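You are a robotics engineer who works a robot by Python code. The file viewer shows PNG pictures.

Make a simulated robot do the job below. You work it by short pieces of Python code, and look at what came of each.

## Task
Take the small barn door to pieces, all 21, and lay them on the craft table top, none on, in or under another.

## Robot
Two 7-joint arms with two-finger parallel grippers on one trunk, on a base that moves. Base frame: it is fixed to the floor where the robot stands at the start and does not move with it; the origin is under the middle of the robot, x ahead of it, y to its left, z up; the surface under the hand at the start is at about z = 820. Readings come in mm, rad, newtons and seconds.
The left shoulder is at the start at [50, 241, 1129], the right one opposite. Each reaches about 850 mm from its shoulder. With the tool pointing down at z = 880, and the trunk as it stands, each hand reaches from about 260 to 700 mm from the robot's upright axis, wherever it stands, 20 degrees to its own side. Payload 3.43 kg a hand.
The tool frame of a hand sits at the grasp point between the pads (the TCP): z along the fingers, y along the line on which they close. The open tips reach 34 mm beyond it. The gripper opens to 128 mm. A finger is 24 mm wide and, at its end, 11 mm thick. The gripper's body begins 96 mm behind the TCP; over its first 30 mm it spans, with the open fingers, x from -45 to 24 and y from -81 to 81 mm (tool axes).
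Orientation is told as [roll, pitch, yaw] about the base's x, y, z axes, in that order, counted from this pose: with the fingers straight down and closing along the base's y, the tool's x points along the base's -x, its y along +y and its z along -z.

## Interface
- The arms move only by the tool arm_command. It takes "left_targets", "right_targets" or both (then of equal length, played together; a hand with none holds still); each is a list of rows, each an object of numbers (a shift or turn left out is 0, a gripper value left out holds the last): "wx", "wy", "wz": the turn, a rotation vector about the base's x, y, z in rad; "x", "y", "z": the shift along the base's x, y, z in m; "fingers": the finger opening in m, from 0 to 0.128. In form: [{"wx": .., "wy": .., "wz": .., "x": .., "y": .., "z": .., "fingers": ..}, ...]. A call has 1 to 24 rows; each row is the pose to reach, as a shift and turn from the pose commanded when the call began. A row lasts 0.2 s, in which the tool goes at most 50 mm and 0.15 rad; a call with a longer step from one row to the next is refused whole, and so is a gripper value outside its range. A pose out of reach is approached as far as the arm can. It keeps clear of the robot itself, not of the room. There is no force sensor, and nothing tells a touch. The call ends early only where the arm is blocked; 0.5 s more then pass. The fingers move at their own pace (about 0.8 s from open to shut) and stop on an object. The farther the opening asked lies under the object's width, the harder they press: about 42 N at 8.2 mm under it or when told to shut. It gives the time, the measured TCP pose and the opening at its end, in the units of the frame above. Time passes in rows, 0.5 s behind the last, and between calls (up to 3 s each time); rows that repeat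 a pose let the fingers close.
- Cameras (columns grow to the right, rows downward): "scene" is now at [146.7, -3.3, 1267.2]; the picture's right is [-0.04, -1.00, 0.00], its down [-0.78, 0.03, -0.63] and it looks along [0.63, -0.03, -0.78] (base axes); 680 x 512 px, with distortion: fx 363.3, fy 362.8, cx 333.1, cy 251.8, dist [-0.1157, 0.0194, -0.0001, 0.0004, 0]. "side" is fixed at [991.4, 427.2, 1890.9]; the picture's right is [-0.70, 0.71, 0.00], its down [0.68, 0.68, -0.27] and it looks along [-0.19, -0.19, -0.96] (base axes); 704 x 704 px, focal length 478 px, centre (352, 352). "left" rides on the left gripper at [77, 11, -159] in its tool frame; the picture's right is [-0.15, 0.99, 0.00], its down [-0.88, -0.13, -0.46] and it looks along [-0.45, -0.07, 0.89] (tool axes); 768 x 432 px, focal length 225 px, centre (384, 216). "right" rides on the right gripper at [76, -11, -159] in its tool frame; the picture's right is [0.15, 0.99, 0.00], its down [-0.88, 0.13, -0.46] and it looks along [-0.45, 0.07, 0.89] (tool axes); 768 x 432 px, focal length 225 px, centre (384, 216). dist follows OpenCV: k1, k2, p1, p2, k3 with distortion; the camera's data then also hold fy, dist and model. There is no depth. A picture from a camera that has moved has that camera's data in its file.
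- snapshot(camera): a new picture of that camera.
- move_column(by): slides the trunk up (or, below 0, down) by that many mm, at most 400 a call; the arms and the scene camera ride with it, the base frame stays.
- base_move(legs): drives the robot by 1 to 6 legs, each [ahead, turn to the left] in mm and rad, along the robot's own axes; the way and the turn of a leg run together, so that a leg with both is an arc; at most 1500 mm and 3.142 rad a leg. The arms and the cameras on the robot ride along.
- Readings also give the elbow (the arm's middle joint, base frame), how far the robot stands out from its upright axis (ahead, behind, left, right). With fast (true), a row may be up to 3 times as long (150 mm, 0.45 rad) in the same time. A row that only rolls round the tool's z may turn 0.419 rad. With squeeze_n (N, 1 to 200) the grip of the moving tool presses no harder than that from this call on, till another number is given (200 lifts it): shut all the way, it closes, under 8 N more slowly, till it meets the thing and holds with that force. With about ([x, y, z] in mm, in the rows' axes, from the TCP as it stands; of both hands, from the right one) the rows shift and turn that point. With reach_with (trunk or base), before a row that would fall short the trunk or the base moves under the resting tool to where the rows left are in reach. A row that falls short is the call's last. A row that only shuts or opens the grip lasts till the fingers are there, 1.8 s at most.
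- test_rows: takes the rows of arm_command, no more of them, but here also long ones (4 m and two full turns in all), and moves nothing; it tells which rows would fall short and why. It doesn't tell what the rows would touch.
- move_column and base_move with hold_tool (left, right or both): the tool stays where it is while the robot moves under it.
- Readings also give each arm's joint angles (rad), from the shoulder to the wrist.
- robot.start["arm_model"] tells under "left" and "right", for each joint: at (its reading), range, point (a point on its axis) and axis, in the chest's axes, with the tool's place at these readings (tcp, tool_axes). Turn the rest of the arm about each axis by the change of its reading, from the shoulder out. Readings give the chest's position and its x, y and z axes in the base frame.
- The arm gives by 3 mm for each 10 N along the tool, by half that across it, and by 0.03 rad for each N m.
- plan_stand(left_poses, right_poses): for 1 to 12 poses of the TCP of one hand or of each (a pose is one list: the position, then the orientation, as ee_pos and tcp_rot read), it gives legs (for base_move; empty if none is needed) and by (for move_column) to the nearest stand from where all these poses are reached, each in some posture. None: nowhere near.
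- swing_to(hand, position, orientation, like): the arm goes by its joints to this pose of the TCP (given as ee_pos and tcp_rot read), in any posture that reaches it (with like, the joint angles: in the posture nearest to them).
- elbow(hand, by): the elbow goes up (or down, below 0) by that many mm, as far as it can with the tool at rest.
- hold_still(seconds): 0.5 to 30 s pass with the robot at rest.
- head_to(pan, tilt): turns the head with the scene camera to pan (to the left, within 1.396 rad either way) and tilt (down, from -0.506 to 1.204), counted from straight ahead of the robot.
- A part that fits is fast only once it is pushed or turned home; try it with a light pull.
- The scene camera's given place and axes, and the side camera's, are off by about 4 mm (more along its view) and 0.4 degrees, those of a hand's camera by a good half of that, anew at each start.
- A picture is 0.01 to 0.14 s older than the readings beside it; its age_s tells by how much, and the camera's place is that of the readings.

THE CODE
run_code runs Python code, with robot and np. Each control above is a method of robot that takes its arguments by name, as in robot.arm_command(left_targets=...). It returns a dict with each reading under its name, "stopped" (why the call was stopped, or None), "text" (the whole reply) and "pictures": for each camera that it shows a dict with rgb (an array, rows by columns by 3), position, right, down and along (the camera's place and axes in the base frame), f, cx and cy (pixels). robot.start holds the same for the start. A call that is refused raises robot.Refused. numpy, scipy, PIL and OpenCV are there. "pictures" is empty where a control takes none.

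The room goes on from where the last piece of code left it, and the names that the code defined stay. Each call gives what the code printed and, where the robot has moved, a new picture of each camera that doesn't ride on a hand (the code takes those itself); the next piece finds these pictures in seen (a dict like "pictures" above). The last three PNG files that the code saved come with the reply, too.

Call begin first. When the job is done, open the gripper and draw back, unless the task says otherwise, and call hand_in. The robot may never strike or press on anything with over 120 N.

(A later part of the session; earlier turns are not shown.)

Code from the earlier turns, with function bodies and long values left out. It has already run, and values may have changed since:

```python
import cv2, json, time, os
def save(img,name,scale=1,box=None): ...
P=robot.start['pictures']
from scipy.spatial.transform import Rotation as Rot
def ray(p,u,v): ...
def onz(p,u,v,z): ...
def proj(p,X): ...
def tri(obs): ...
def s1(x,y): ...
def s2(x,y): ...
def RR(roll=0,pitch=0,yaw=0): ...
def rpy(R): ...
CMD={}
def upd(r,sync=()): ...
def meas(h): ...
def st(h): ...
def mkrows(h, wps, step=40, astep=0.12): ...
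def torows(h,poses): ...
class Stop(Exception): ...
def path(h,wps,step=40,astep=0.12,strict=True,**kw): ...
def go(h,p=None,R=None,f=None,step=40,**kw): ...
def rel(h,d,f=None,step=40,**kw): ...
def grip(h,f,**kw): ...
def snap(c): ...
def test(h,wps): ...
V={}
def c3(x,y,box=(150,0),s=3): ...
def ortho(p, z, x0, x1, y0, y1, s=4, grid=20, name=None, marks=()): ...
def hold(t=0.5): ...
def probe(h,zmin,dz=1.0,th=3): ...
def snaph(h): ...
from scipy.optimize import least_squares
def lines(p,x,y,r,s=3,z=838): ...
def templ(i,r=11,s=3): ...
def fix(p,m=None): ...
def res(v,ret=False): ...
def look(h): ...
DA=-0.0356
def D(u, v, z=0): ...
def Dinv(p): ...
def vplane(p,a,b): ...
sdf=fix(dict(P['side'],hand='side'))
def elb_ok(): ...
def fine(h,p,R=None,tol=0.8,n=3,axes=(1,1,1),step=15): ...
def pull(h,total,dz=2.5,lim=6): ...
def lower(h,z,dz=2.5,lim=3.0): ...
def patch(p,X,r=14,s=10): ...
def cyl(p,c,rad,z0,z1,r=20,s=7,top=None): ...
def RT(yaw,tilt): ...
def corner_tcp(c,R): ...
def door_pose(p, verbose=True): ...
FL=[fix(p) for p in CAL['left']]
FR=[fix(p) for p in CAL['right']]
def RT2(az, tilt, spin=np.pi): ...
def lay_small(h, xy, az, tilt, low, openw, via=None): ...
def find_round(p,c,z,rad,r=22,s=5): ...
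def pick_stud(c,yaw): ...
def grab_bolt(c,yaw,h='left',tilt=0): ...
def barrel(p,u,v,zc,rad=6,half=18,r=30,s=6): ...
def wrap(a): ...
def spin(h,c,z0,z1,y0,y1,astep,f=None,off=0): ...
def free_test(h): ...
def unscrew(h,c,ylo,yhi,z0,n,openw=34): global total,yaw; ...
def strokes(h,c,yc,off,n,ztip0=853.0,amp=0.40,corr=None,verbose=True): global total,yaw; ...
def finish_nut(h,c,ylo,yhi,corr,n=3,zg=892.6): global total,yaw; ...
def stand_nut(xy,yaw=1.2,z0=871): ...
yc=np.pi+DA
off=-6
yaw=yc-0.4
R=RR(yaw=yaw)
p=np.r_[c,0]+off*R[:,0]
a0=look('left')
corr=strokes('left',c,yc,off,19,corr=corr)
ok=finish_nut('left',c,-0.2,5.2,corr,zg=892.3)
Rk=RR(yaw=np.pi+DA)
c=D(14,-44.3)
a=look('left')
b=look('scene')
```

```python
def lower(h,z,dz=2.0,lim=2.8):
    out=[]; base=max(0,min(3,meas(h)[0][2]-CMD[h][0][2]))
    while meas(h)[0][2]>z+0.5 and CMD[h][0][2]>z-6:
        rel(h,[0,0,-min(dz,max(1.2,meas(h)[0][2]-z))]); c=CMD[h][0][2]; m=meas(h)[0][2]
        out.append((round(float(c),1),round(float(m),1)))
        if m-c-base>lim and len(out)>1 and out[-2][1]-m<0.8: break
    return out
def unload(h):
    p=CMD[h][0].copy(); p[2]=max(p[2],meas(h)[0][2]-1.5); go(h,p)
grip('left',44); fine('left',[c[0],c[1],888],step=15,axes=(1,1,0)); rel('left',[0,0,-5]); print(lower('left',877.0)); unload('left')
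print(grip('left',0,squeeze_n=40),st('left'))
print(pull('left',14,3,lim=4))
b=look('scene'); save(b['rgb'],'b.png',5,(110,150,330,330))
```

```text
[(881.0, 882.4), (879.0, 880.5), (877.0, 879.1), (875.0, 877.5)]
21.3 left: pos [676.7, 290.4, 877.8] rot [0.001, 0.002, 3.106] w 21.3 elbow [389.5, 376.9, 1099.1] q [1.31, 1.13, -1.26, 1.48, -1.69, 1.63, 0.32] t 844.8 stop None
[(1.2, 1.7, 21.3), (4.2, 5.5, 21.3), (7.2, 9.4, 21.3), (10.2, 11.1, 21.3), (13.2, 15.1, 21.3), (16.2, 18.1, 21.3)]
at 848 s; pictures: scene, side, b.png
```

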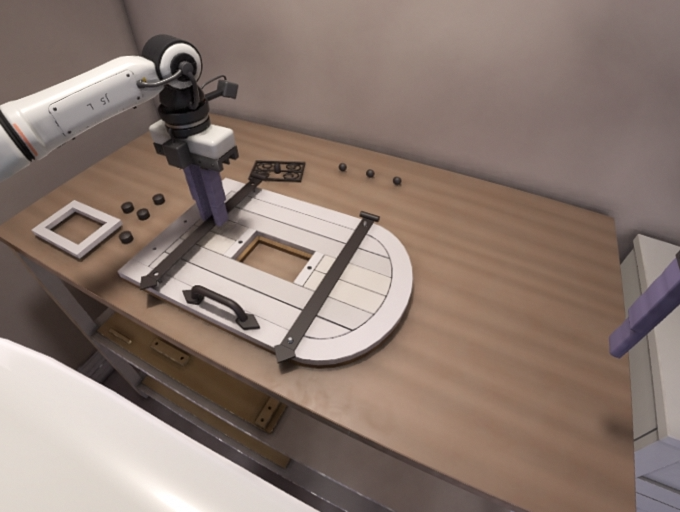

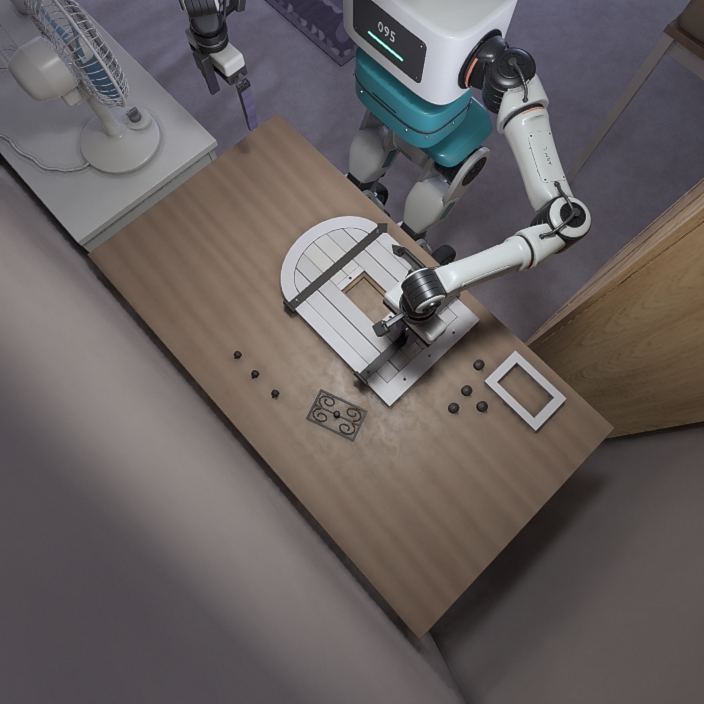

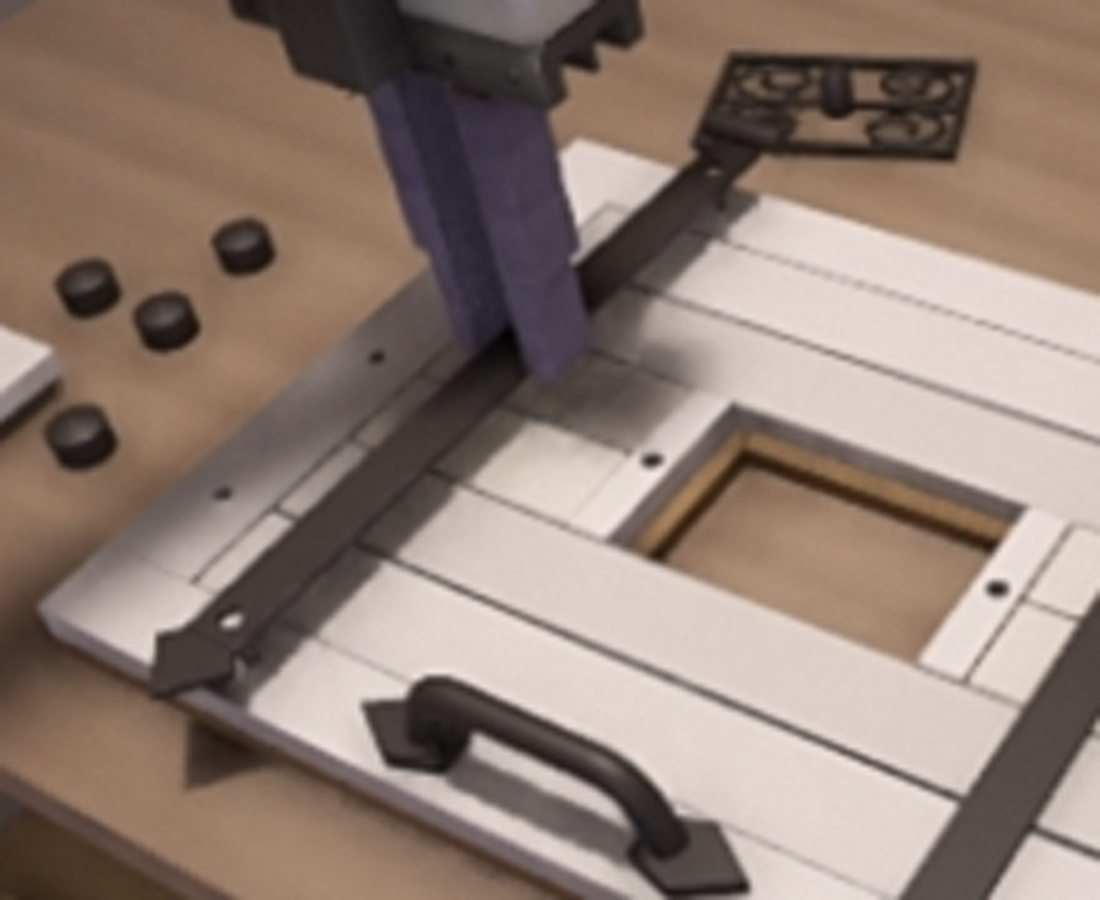

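```python
rel('left',[0,0,20],step=10); go('left',[712,408,915],step=20); fine('left',[712,408,888],step=14,axes=(1,1,0)); rel('left',[0,0,-24],step=12)
print(lower('left',853.2)); print(st('left')); grip('left',30); rel('left',[0,0,70],step=20)
a=look('left'); ortho(a,823,500,900,320,520,3,name='a.png')
c=D(14,-284.2); go('left',[c[0],c[1],935],Rk,44); hold(); a=look('left')
ortho(a,847.7,600,760,10,100,6,name='c.png',marks=[c]); print(c)
```

```text
[(862.0, 864.6), (860.0, 861.0), (858.0, 860.9), (856.0, 857.8), (854.0, 856.3), (852.0, 855.7), (850.0, 855.7)]
left: pos [712.0, 407.9, 855.7] rot [0.001, 0.002, 3.106] w 21.3 elbow [417.2, 353.9, 1090.2] q [1.32, 1.02, -1.24, 0.91, -1.74, 1.58, -0.14] t 857.2 stop None
[668.1  50.6   0. ]
at 862 s; pictures: scene, side, a.png, c.png
```

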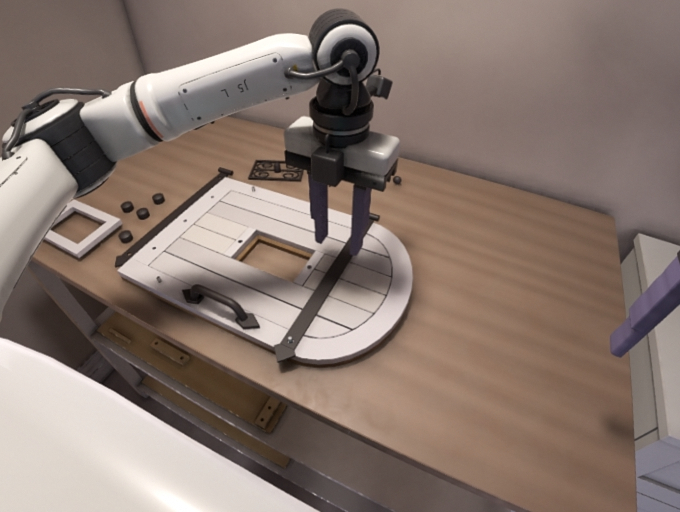

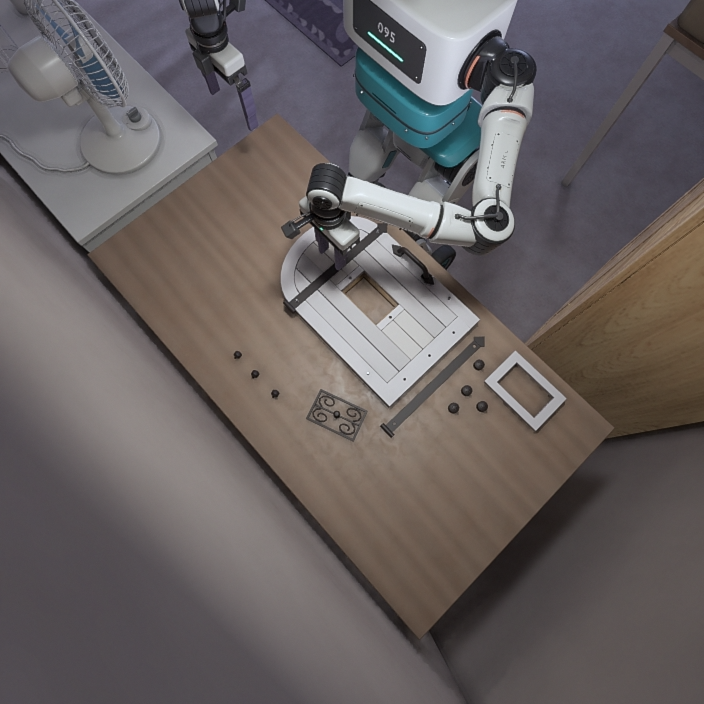

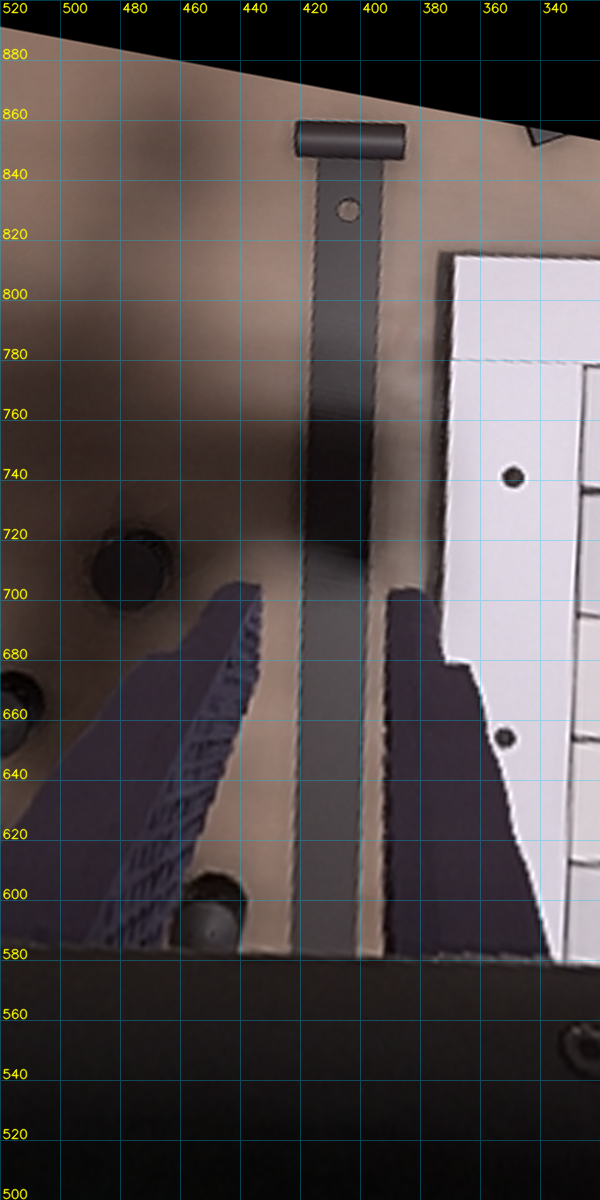

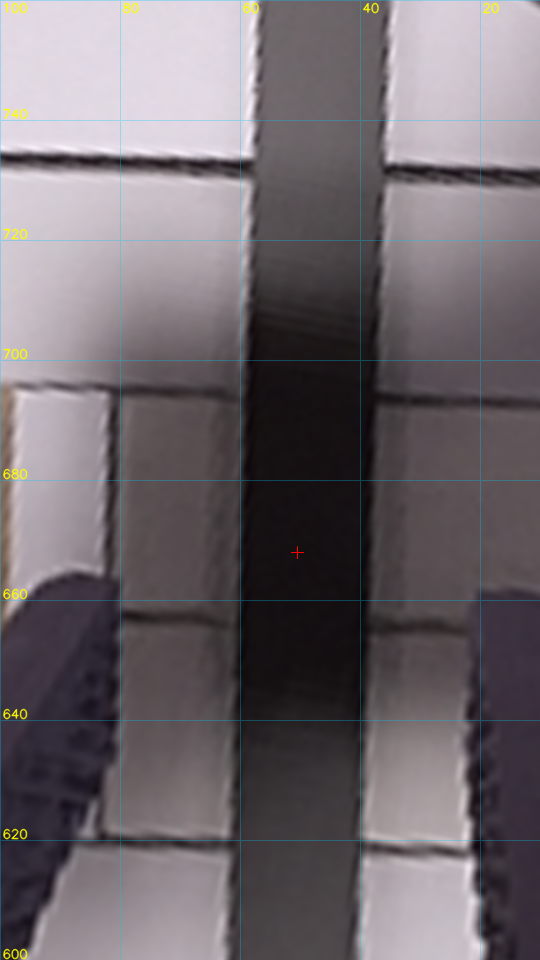

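```python
c=np.array([668.1,49.5])
fine('left',[c[0],c[1],888],step=15,axes=(1,1,0)); rel('left',[0,0,-5]); print(lower('left',877.0)); unload('left')
w=grip('left',0,squeeze_n=40); print(st('left')); assert 20<w<23
o=pull('left',14,3.5,lim=4); print(o); assert o[-1][1]>11
rel('left',[0,0,20],step=10)
t=test('left',[((700,-160,915),Rk),((700,-160,853),Rk)]); print(t); assert 'short' not in t
go('left',[700,-160,915],step=20); go('left',[700,-160,864],step=14)
print(lower('left',854)); print(st('left')); grip('left',40); rel('left',[0,0,80],step=20)
go('left',[640,160,980],RR(yaw=1.6))
s0=fix(dict(P['scene'],hand='scene'))
o,d=ray(s0,600,70)
for x in(680,740,800): print(o+d*(x-o[0])/d[0])
print('fan hub/base',tri([(s0,619,157),(sdf,134,115)]))
r0=fix(dict(P['right'],hand='right')); print('cage rim',tri([(s0,600,70),(r0,99,290)]))
```

```text
[(881.0, 883.2), (879.0, 881.5), (877.0, 878.0), (875.8, 878.7), (874.1, 878.7), (872.4, 878.7)]
left: pos [667.6, 50.6, 879.1] rot [-0.002, 0.001, 3.106] w 21.4 elbow [483.0, 288.0, 1077.1] q [1.35, 0.7, -1.31, 1.68, -1.73, 1.7, 0.94] t 869.7 stop None
[(1.6, 1.3, 21.5), (5.1, 6.1, 21.5), (8.6, 9.9, 21.5), (12.1, 15.2, 21.5), (15.6, 17.4, 21.5)]
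every row is in reach
[(862.0, 864.5), (860.0, 862.7), (858.0, 859.5), (856.0, 857.0), (854.0, 856.5), (852.0, 855.0), (850.8, 855.0), (849.6, 855.0)]
left: pos [699.8, -162.1, 855.0] rot [-0.002, 0.002, 3.107] w 21.5 elbow [538.6, 89.6, 1075.8] q [1.4, 0.04, -1.4, 1.1, -1.8, 1.63, 1.04] t 880.9 stop None
[ 680.  -451.4 1047.9]
[ 740.  -501.4 1022.9]
[ 800.  -551.5  997.9]
fan hub/base (array([ 727.5, -642.5,  842.7]), [1.9, 1.9])
cage rim (array([ 665.7, -434.9, 1050.7]), [5.2, 5.2])
at 886 s; pictures: scene, side
```

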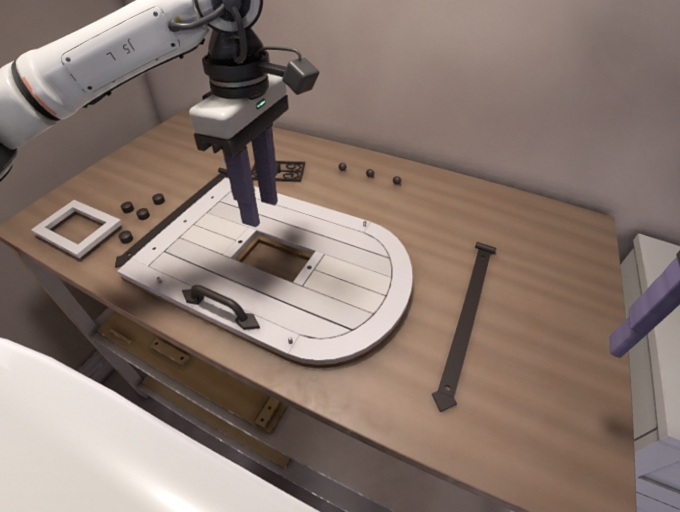

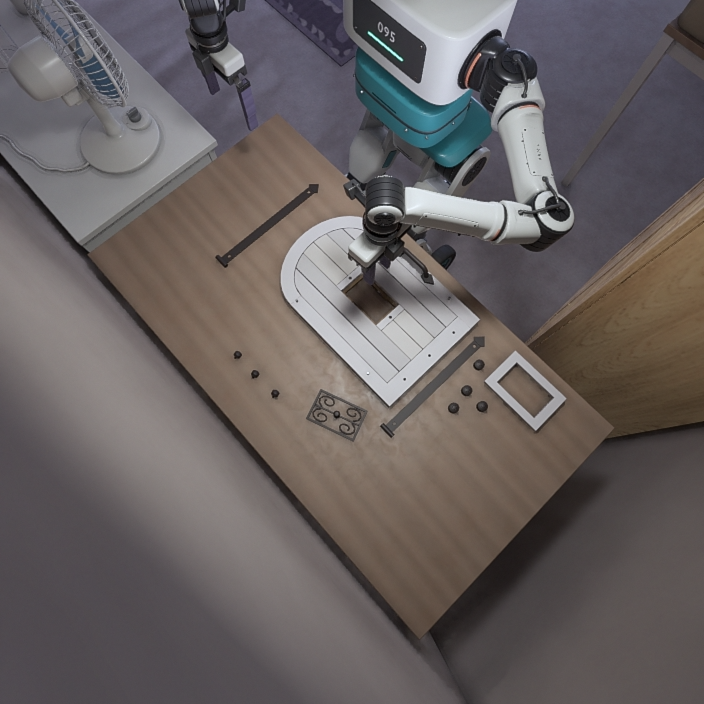

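```python
go('right',[600,-230,1030],RR(yaw=-1.5)); hold(); print(st('right'))
fr=look('right'); save(fr['rgb'],'b.png',2)
upd(robot.head_to(pan=-0.6,tilt=0.55)); fs=look('scene'); save(fs['rgb'],'a.png',2)
upd(robot.head_to(pan=0.25,tilt=0.8));
```

```text
right: pos [601.1, -229.6, 1028.7] rot [0.006, 0.002, -1.505] w 128.2 elbow [473.8, -502.8, 1248.0] q [2.02, 0.47, -1.7, 1.72, -1.17, 1.59, -0.44] t 889.7 stop None
at 893 s; pictures: scene, side, b.png, a.png
```

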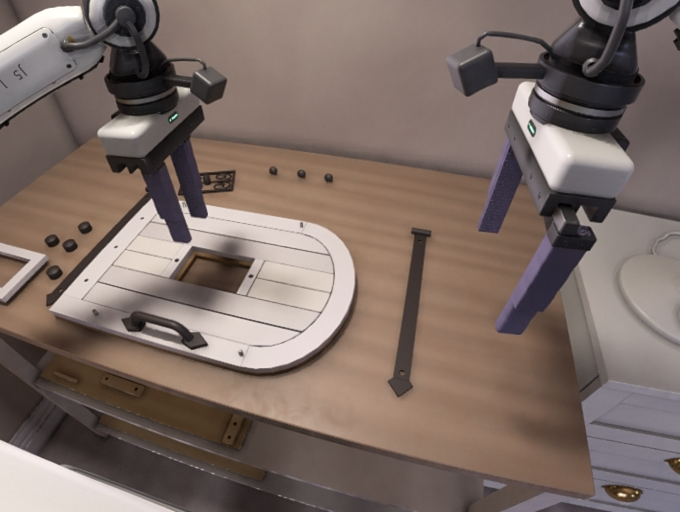

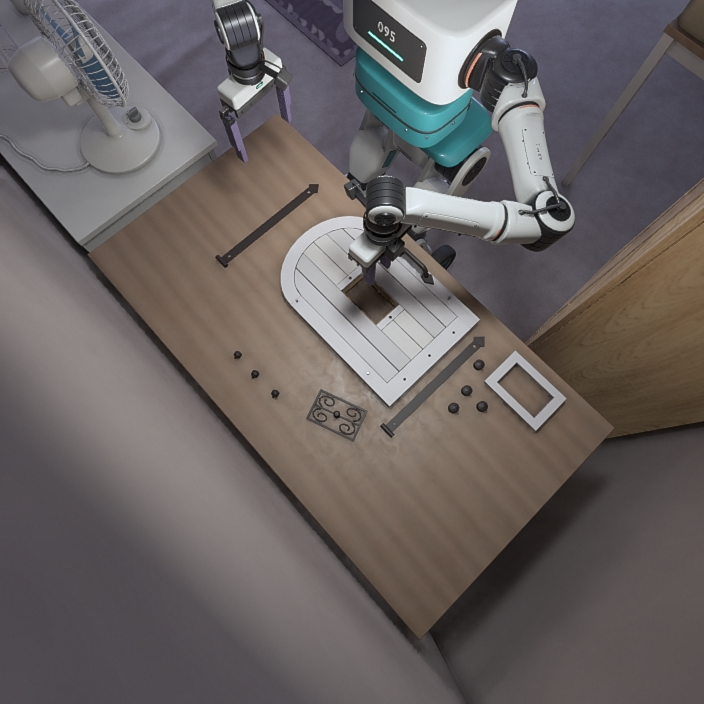

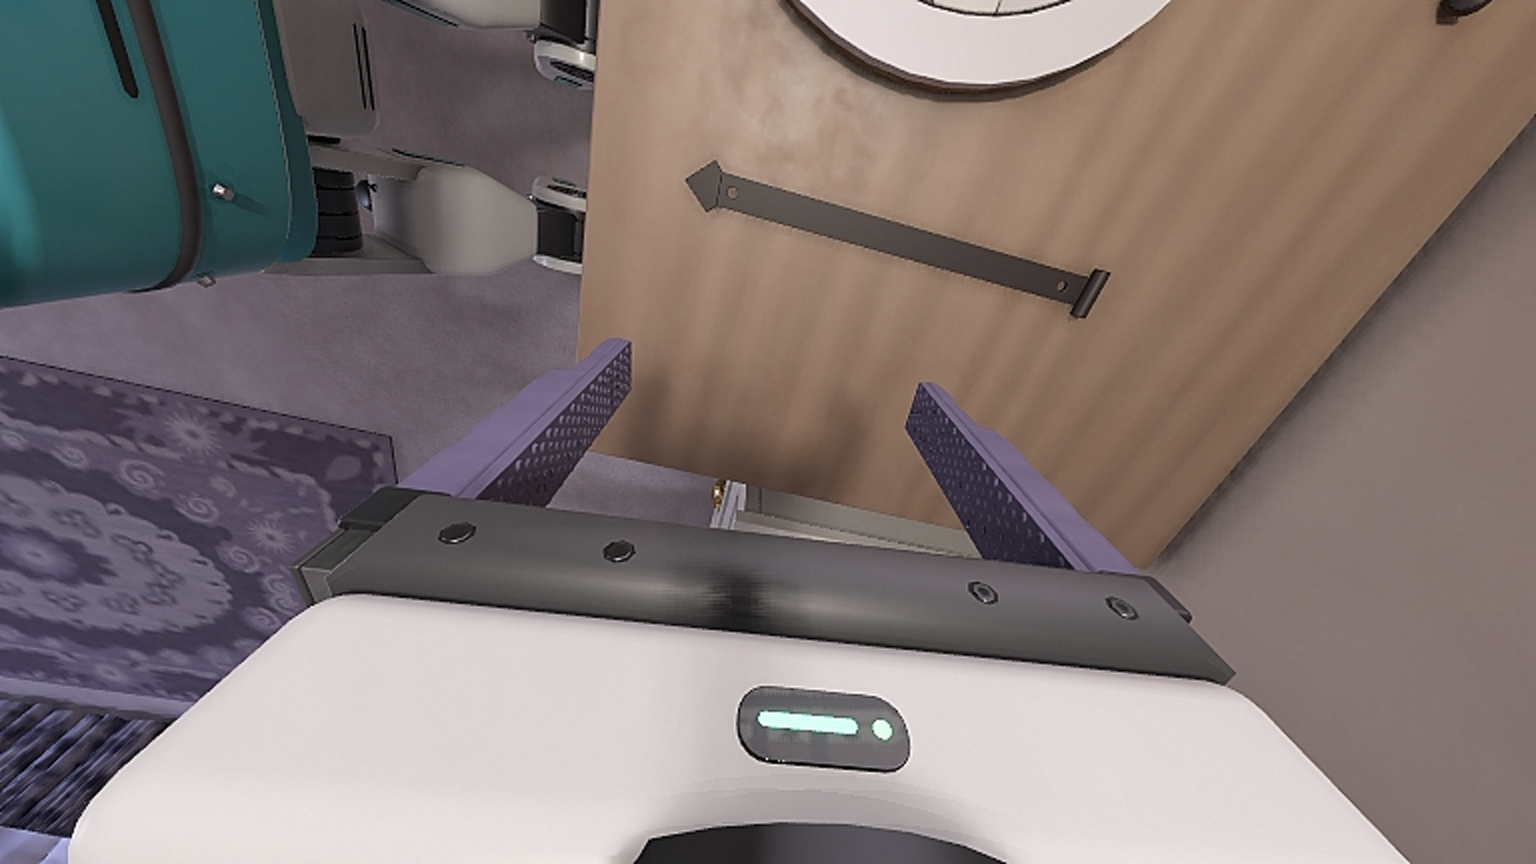

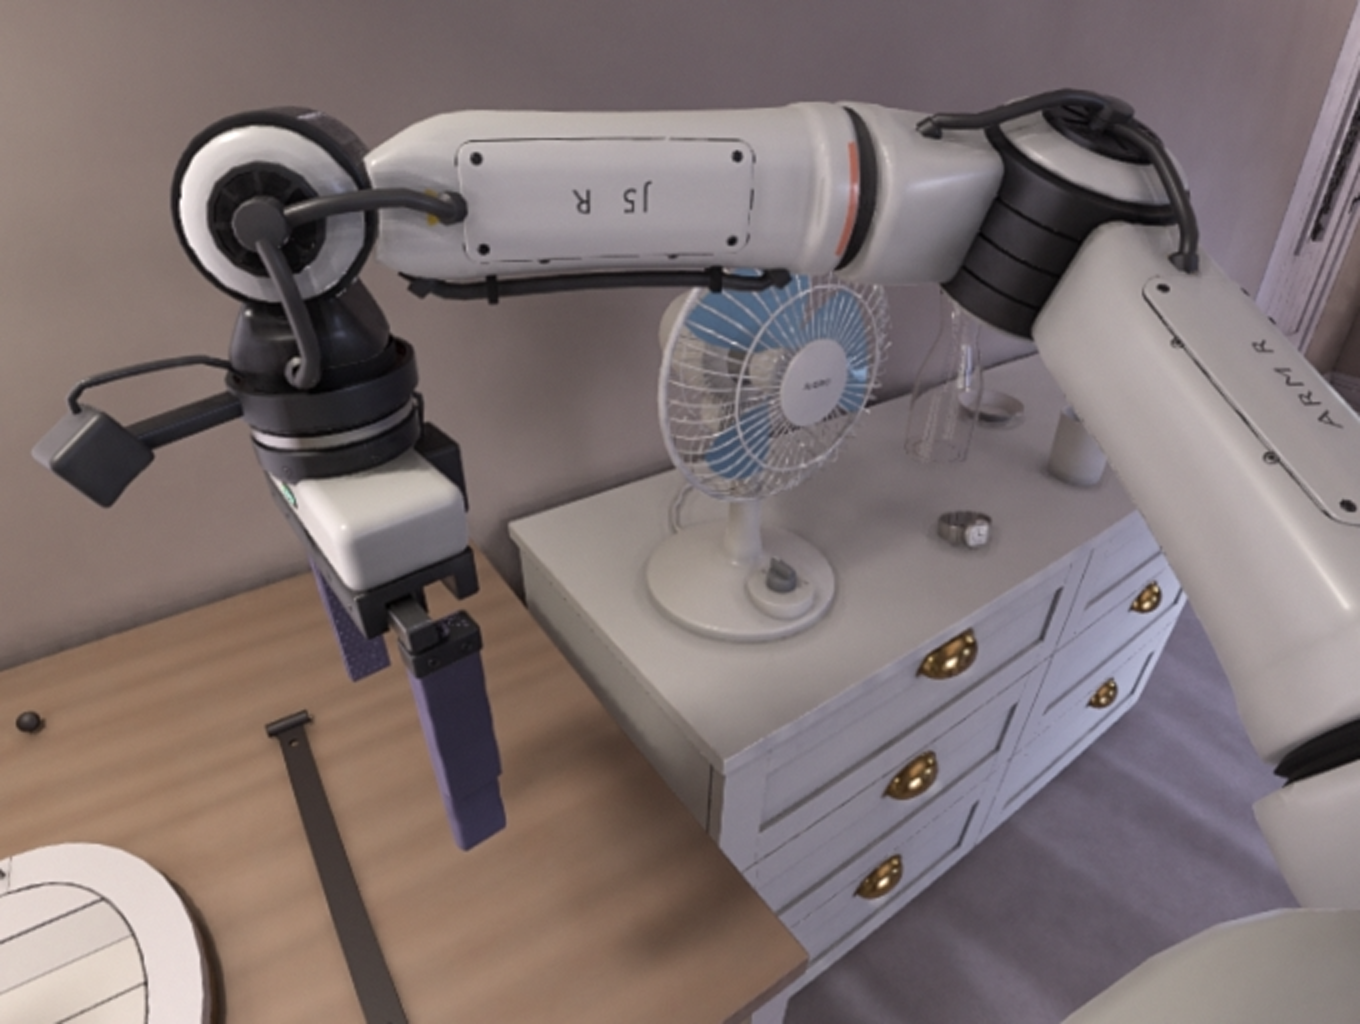

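```python
ob=[(fs,np.array(q)/2) for q in[(663,400),(672,340),(700,290),(680,465),(720,495)]]+[(sdf,np.array(q)/4) for q in[(230,10),(330,150),(420,270),(480,370)]]+[(s0,np.array(q)) for q in[(600,75),(603,55),(615,28),(635,3),(603,95)]]
def circ(v):
    t=np.linspace(0,2*np.pi,1440); e1=np.array([np.cos(v[3]),np.sin(v[3]),0]); n=np.array([-np.sin(v[3]),np.cos(v[3]),0]); e2=np.array([0,0,1])*np.cos(v[5])+n*np.sin(v[5])
    return v[:3]+v[4]*(np.outer(np.cos(t),e1)+np.outer(np.sin(t),e2))
def f(v):
    C=circ(v); return [np.linalg.norm(proj(p,C)-q,axis=1).min() for p,q in ob]+[v[5]*5]
s=least_squares(f,[750,-640,1100,1.57,140,0],x_scale=[10,10,10,.1,10,.1]); C=circ(s.x); print(s.x,np.round(s.fun,1)); print(C[C[:,1].argmax()],C[C[:,0].argmin()],C[:,2].min(),C[:,2].max())
```

```text
[ 748.3 -632.1 1063.1    1.5  125.7   -0. ] [ 0.4  0.2  0.7  0.4  0.2  0.3  0.6  0.6  0.3  0.7  0.7  0.2  1.2  0.8 -0.2]
[ 762.2 -507.1 1062.6] [ 733.8 -751.8 1027.7] 937.4941368800454 1188.7928581956749
at 893 s; pictures: none, as the robot has not moved
```

```python
Rr=RR(yaw=DA); c=np.array([700,-162.])
go('right',[*c,935],Rr,44); hold(); a=look('right'); ortho(a,823,620,780,-210,-110,6,name='c.png',marks=[c])
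im=cv2.cvtColor(ortho(a,823,660,700,-200,-124,5,grid=0),cv2.COLOR_RGB2GRAY).mean(0); m=np.convolve(im,np.ones(110),'valid').argmin(); yc_=-124-(m+55)/5; print(yc_)
c[1]=yc_-0.7; assert abs(c[1]+162)<4
fine('right',[*c,866],step=18,axes=(1,1,0)); rel('right',[0,0,-6]); print(lower('right',852.5)); unload('right')
w=grip('right',0,squeeze_n=40); print(st('right')); assert 20<w<23
o=pull('right',8,4,lim=4); rel('right',[0,0,20],step=10)
R2=RR(yaw=-0.054); go('right',[785,-372,885],R2,step=20); print(st('right')); go('right',[785,-372,863],step=12)
print(lower('right',853.5)); grip('right',40); rel('right',[0,0,70],step=20); go('right',[640,-300,1000])
```

```text
-161.8
[(858.0, 857.4), (856.0, 854.9), (854.0, 853.8), (852.7, 853.8), (851.4, 853.8), (850.1, 853.8)]
right: pos [698.2, -161.7, 854.4] rot [0.001, 0.001, -0.034] w 21.2 elbow [526.1, -404.7, 1135.0] q [1.59, 0.13, -1.75, 1.19, -1.49, 1.41, -2.09] t 903.3 stop None
right: pos [784.9, -373.4, 885.7] rot [0.001, -0.003, -0.056] w 21.2 elbow [509.6, -487.8, 1142.8] q [1.61, 0.4, -1.71, 0.9, -1.47, 1.49, -2.63] t 909.0 stop None
[(861.0, 861.3), (859.0, 858.3), (857.0, 856.3), (855.0, 854.4), (853.8, 854.3), (852.6, 854.3), (851.4, 854.3)]
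at 916 s; pictures: scene, side, c.png
```

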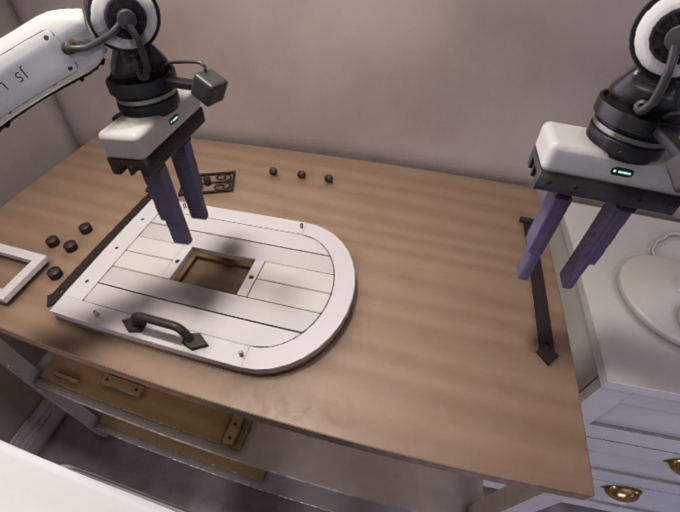

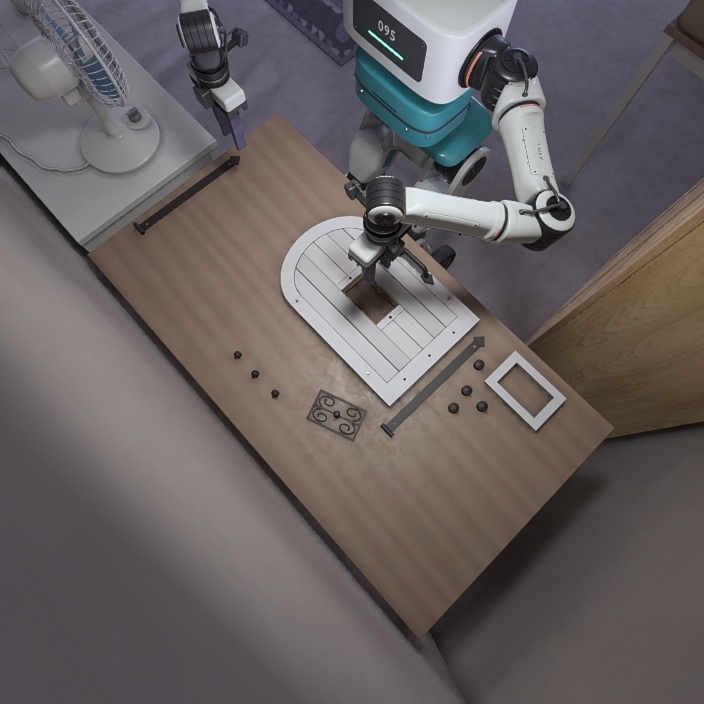

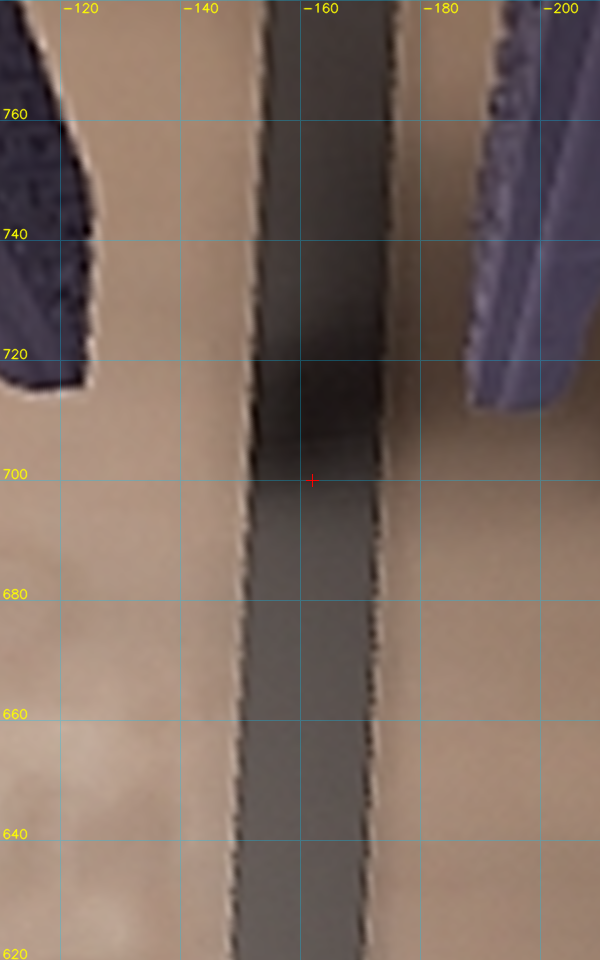

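```python
def hov(p,u,v,z,r=75,s=4):
    c=D(u,v,860); im,uv=patch(p,c,r,s); im=np.clip(255*(im/255.)**0.6,0,255).astype(np.uint8)
    for vv in np.arange(-30,31,10):
        q=(proj(p,D(u,v+vv,z))[0]-uv)*s+r*s; cv2.circle(im,tuple(np.round(q).astype(int)),2,(255,0,0),-1)
    for vv in (-72,72,0):
        q=(proj(p,D(u,v+vv,846))[0]-uv)*s+r*s; cv2.circle(im,tuple(np.round(q).astype(int)),2,(0,255,0),-1)
    return im
sc=fix(dict(seen['scene'],hand='scene'))
save(np.vstack([np.hstack([hov(p,-131,-164,874) for p in (FL[0],sc)]),np.hstack([hov(p,-131,-164,874) for p in (FR[5],FR[3])])]),'a.png')
```

```text
at 916 s; pictures: a.png
```

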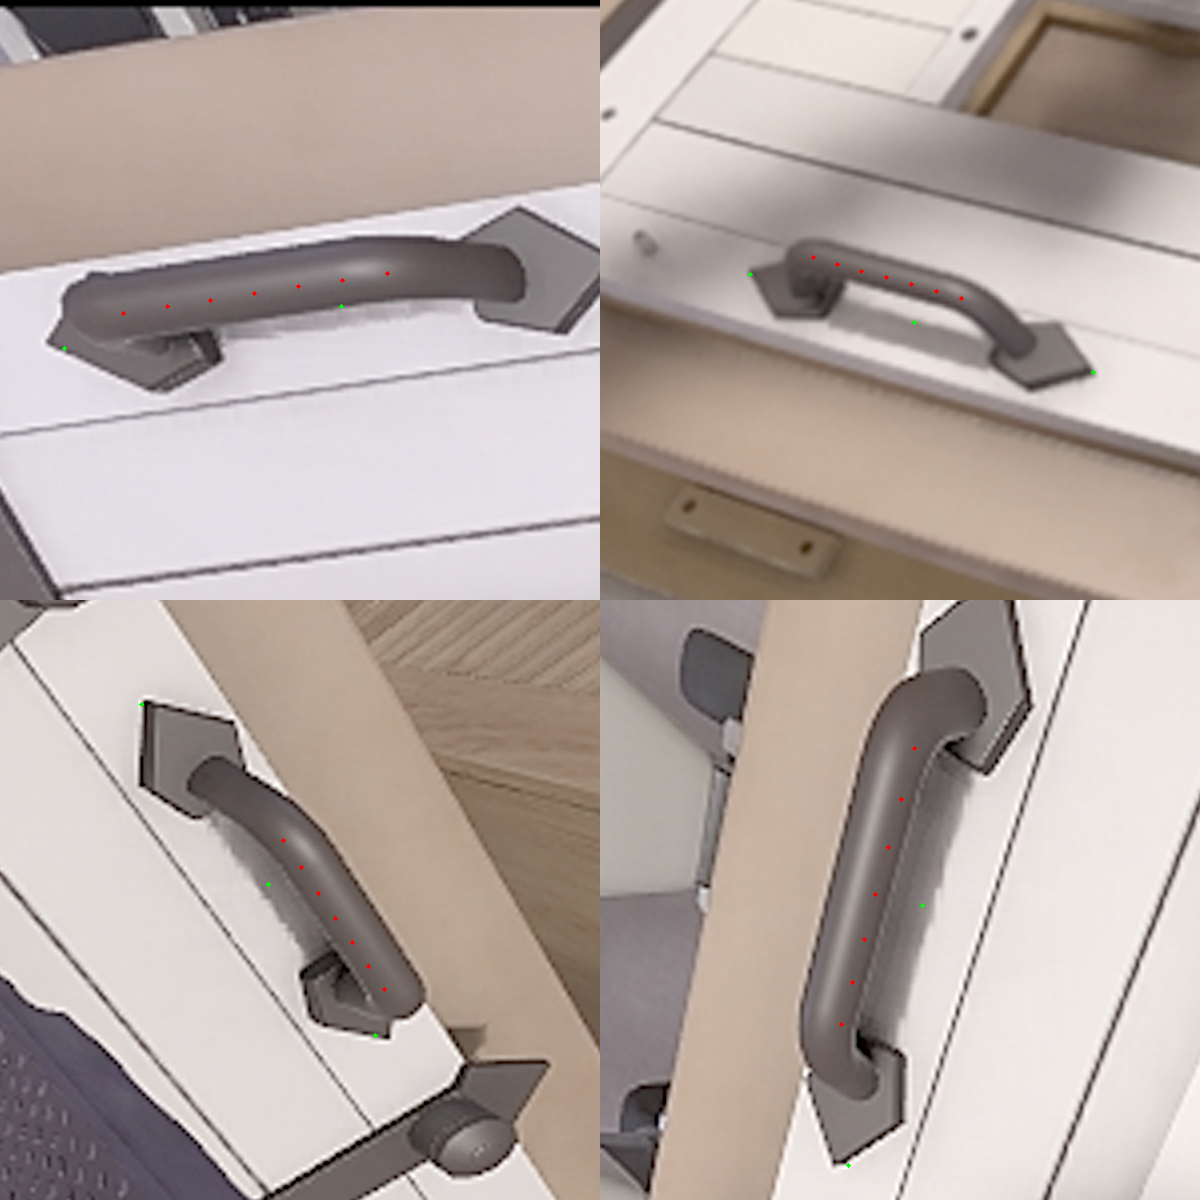

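```python
def rotv(a): return Rot.from_rotvec(a*np.array([-np.sin(DA),np.cos(DA),0])).as_matrix()  # about the door's long axis; + leans the fingers toward the robot
Rh=rotv(0.4)@RR(yaw=np.pi/2+DA); bar=D(-132,-164.5,877); ph=bar-26*Rh[:,2]; print(bar,ph)
go('left',ph-50*Rh[:,2],Rh,40); go('left',ph-20*Rh[:,2],step=15); print(fine('left',ph,step=10))
w=grip('left',0,squeeze_n=30); print(st('left')); hz=meas('left')[0].copy()
o=pull('left',15,3,lim=5); print(o)
b=look('scene'); save(b['rgb'],'b.png',5,(40,220,300,400))
```

```text
[526.4 175.4 877. ] [536.5 175.  900.9]
[536.5 175.4 901.3]
left: pos [537.1, 175.7, 900.6] rot [0.401, -0.006, 1.542] w 11.0 elbow [403.8, 369.4, 1132.7] q [1.59, 1.09, -1.64, 1.84, -1.3, 1.81, -0.79] t 922.8 stop None
[(1.2, 0.0, 10.9), (4.2, 1.5, 10.9), (7.2, 5.9, 10.9), (10.2, 8.5, 10.9), (13.2, 10.6, 10.9), (16.2, 14.0, 10.9)]
at 926 s; pictures: scene, side, b.png
```

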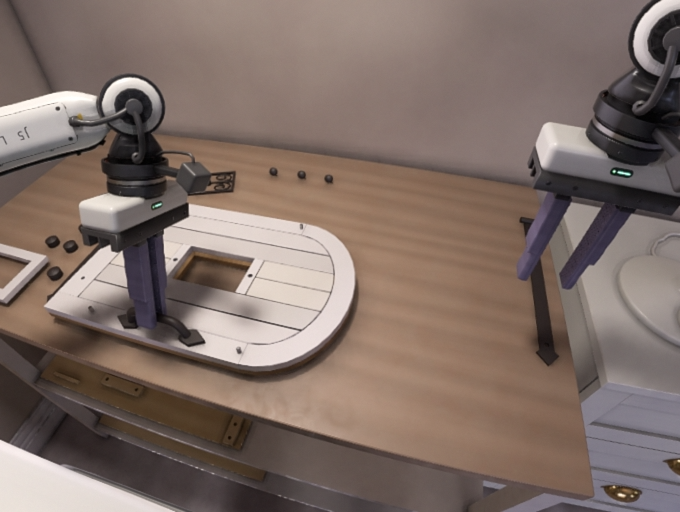

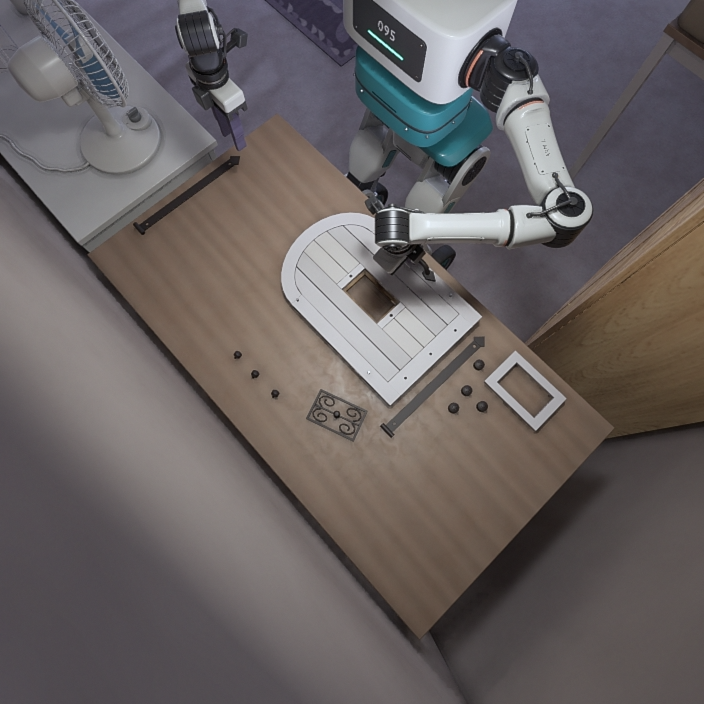

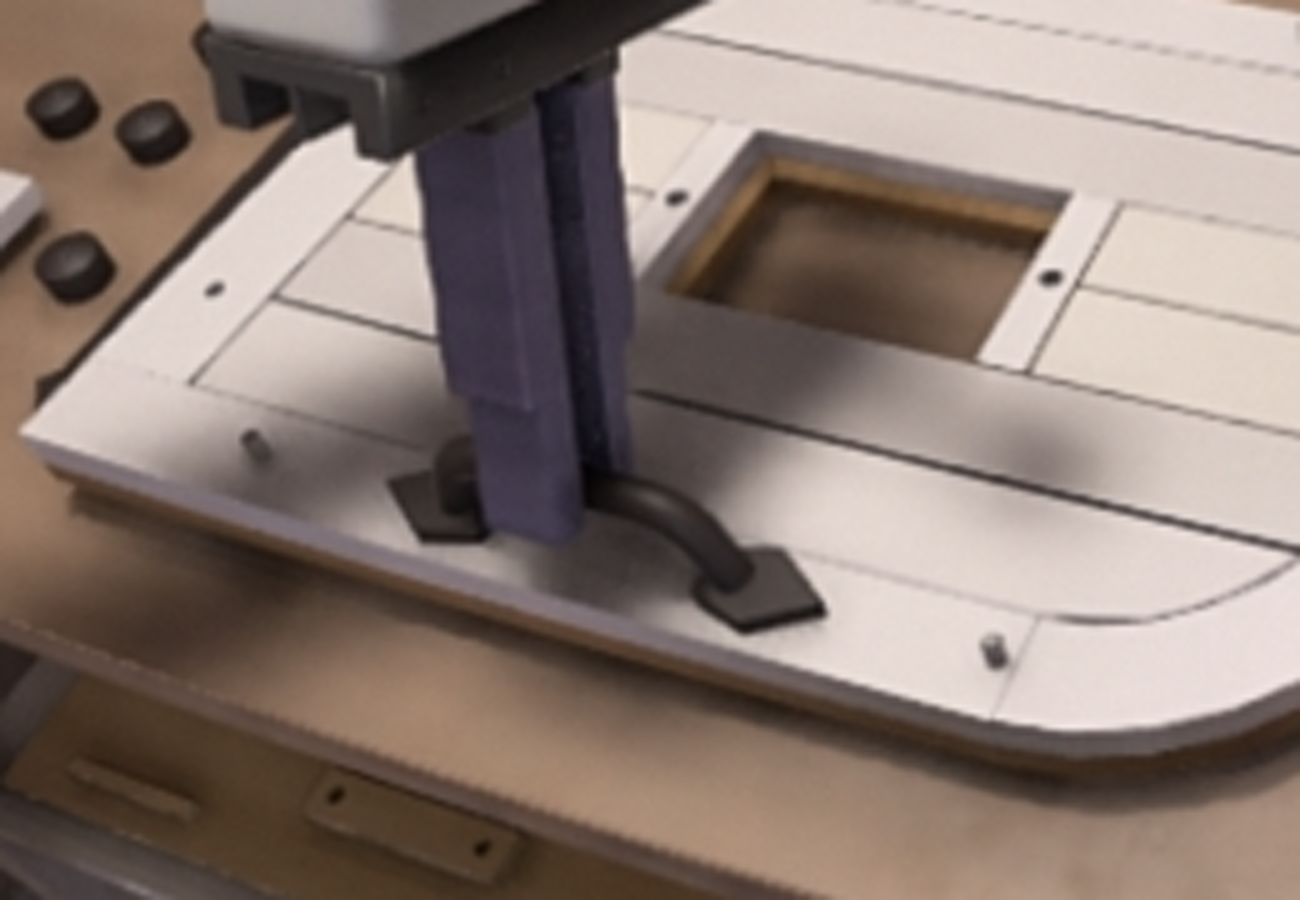

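```python
go('left',hz+[0,0,3],step=4); go('left',hz,step=2); print(st('left'))
Rp=RT(1.15,0.7); pp=corner_tcp([566,105,843.7],Rp); print(pp)
print(test('right',[((600,-150,1000),RT(0.6,0.3)),(pp+[0,-20,60],Rp),(pp-[0,0,8],Rp)]))
```

```text
left: pos [536.6, 173.8, 901.7] rot [0.408, -0.008, 1.542] w 11.0 elbow [405.6, 369.0, 1134.4] q [1.58, 1.08, -1.63, 1.84, -1.3, 1.82, -0.78] t 928.1 stop None
[560.8  93.4 877.4]
every row is in reach
at 928 s; pictures: scene, side
```

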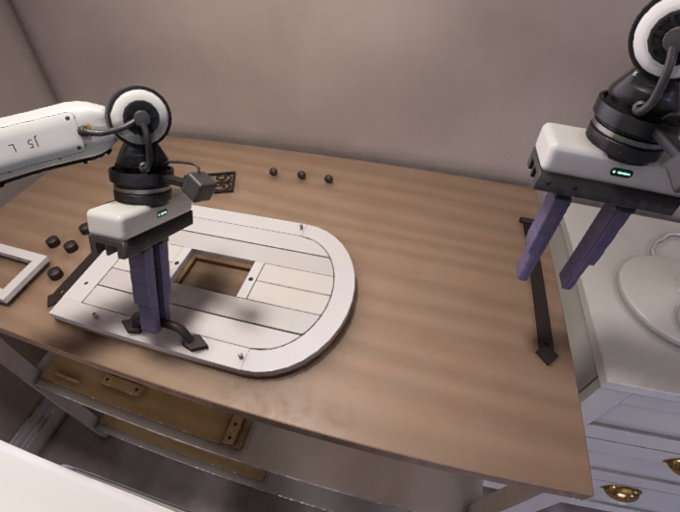

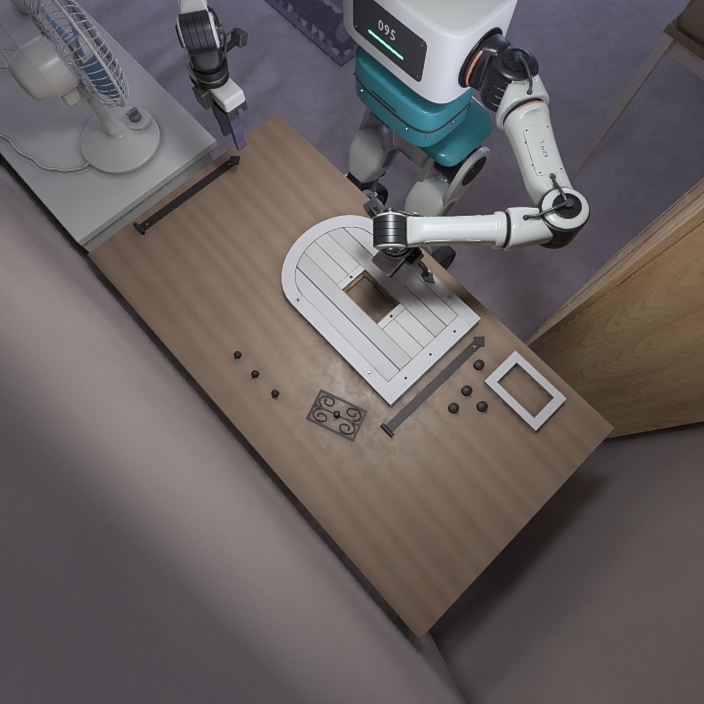

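```python
grip('left',30); print(st('left'))
path('right',[((600,-150,1000),RT(0.6,0.3),0),(pp+[-10,-50,45],Rp,0)],step=30); print(st('right'))
go('right',pp+[0,0,8],step=12); print(lower('right',pp[2]-4,lim=2.5)); zc=meas('right')[0][2]
go('right',[*CMD['right'][0][:2],zc-5]); print(st('right'))
a=look('left'); save(a['rgb'],'a.png',3,(200,0,600,280))
w=grip('left',0,squeeze_n=30); print(st('left'),CMD['left'][0])
b=look('scene'); save(b['rgb'],'b.png',4,(40,170,380,420))
```

```text
left: pos [538.3, 172.3, 901.4] rot [0.4, 0.001, 1.538] w 30.0 elbow [406.1, 367.9, 1133.0] q [1.58, 1.08, -1.63, 1.84, -1.3, 1.82, -0.79] t 928.8 stop None
right: pos [551.5, 44.4, 922.1] rot [0.003, -0.703, 1.152] w 0.0 elbow [526.7, -393.1, 1137.6] q [1.59, 0.09, -1.69, 1.88, -2.07, 0.91, -2.34] t 932.1 stop None
[(883.4, 881.8), (881.4, 882.3), (879.4, 878.2), (877.4, 878.1), (875.4, 878.0)]
right: pos [560.8, 93.1, 877.9] rot [0.003, -0.709, 1.152] w 0.0 elbow [525.9, -340.3, 1109.1] q [1.5, -0.07, -1.75, 1.67, -2.15, 0.84, -2.34] t 936.5 stop None
left: pos [534.2, 173.1, 902.8] rot [0.403, -0.005, 1.54] w 11.2 elbow [402.1, 369.1, 1136.7] q [1.6, 1.09, -1.65, 1.85, -1.29, 1.81, -0.78] t 938.5 stop None [537.1 175.7 900.6]
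at 939 s; pictures: scene, side, a.png, b.png
```

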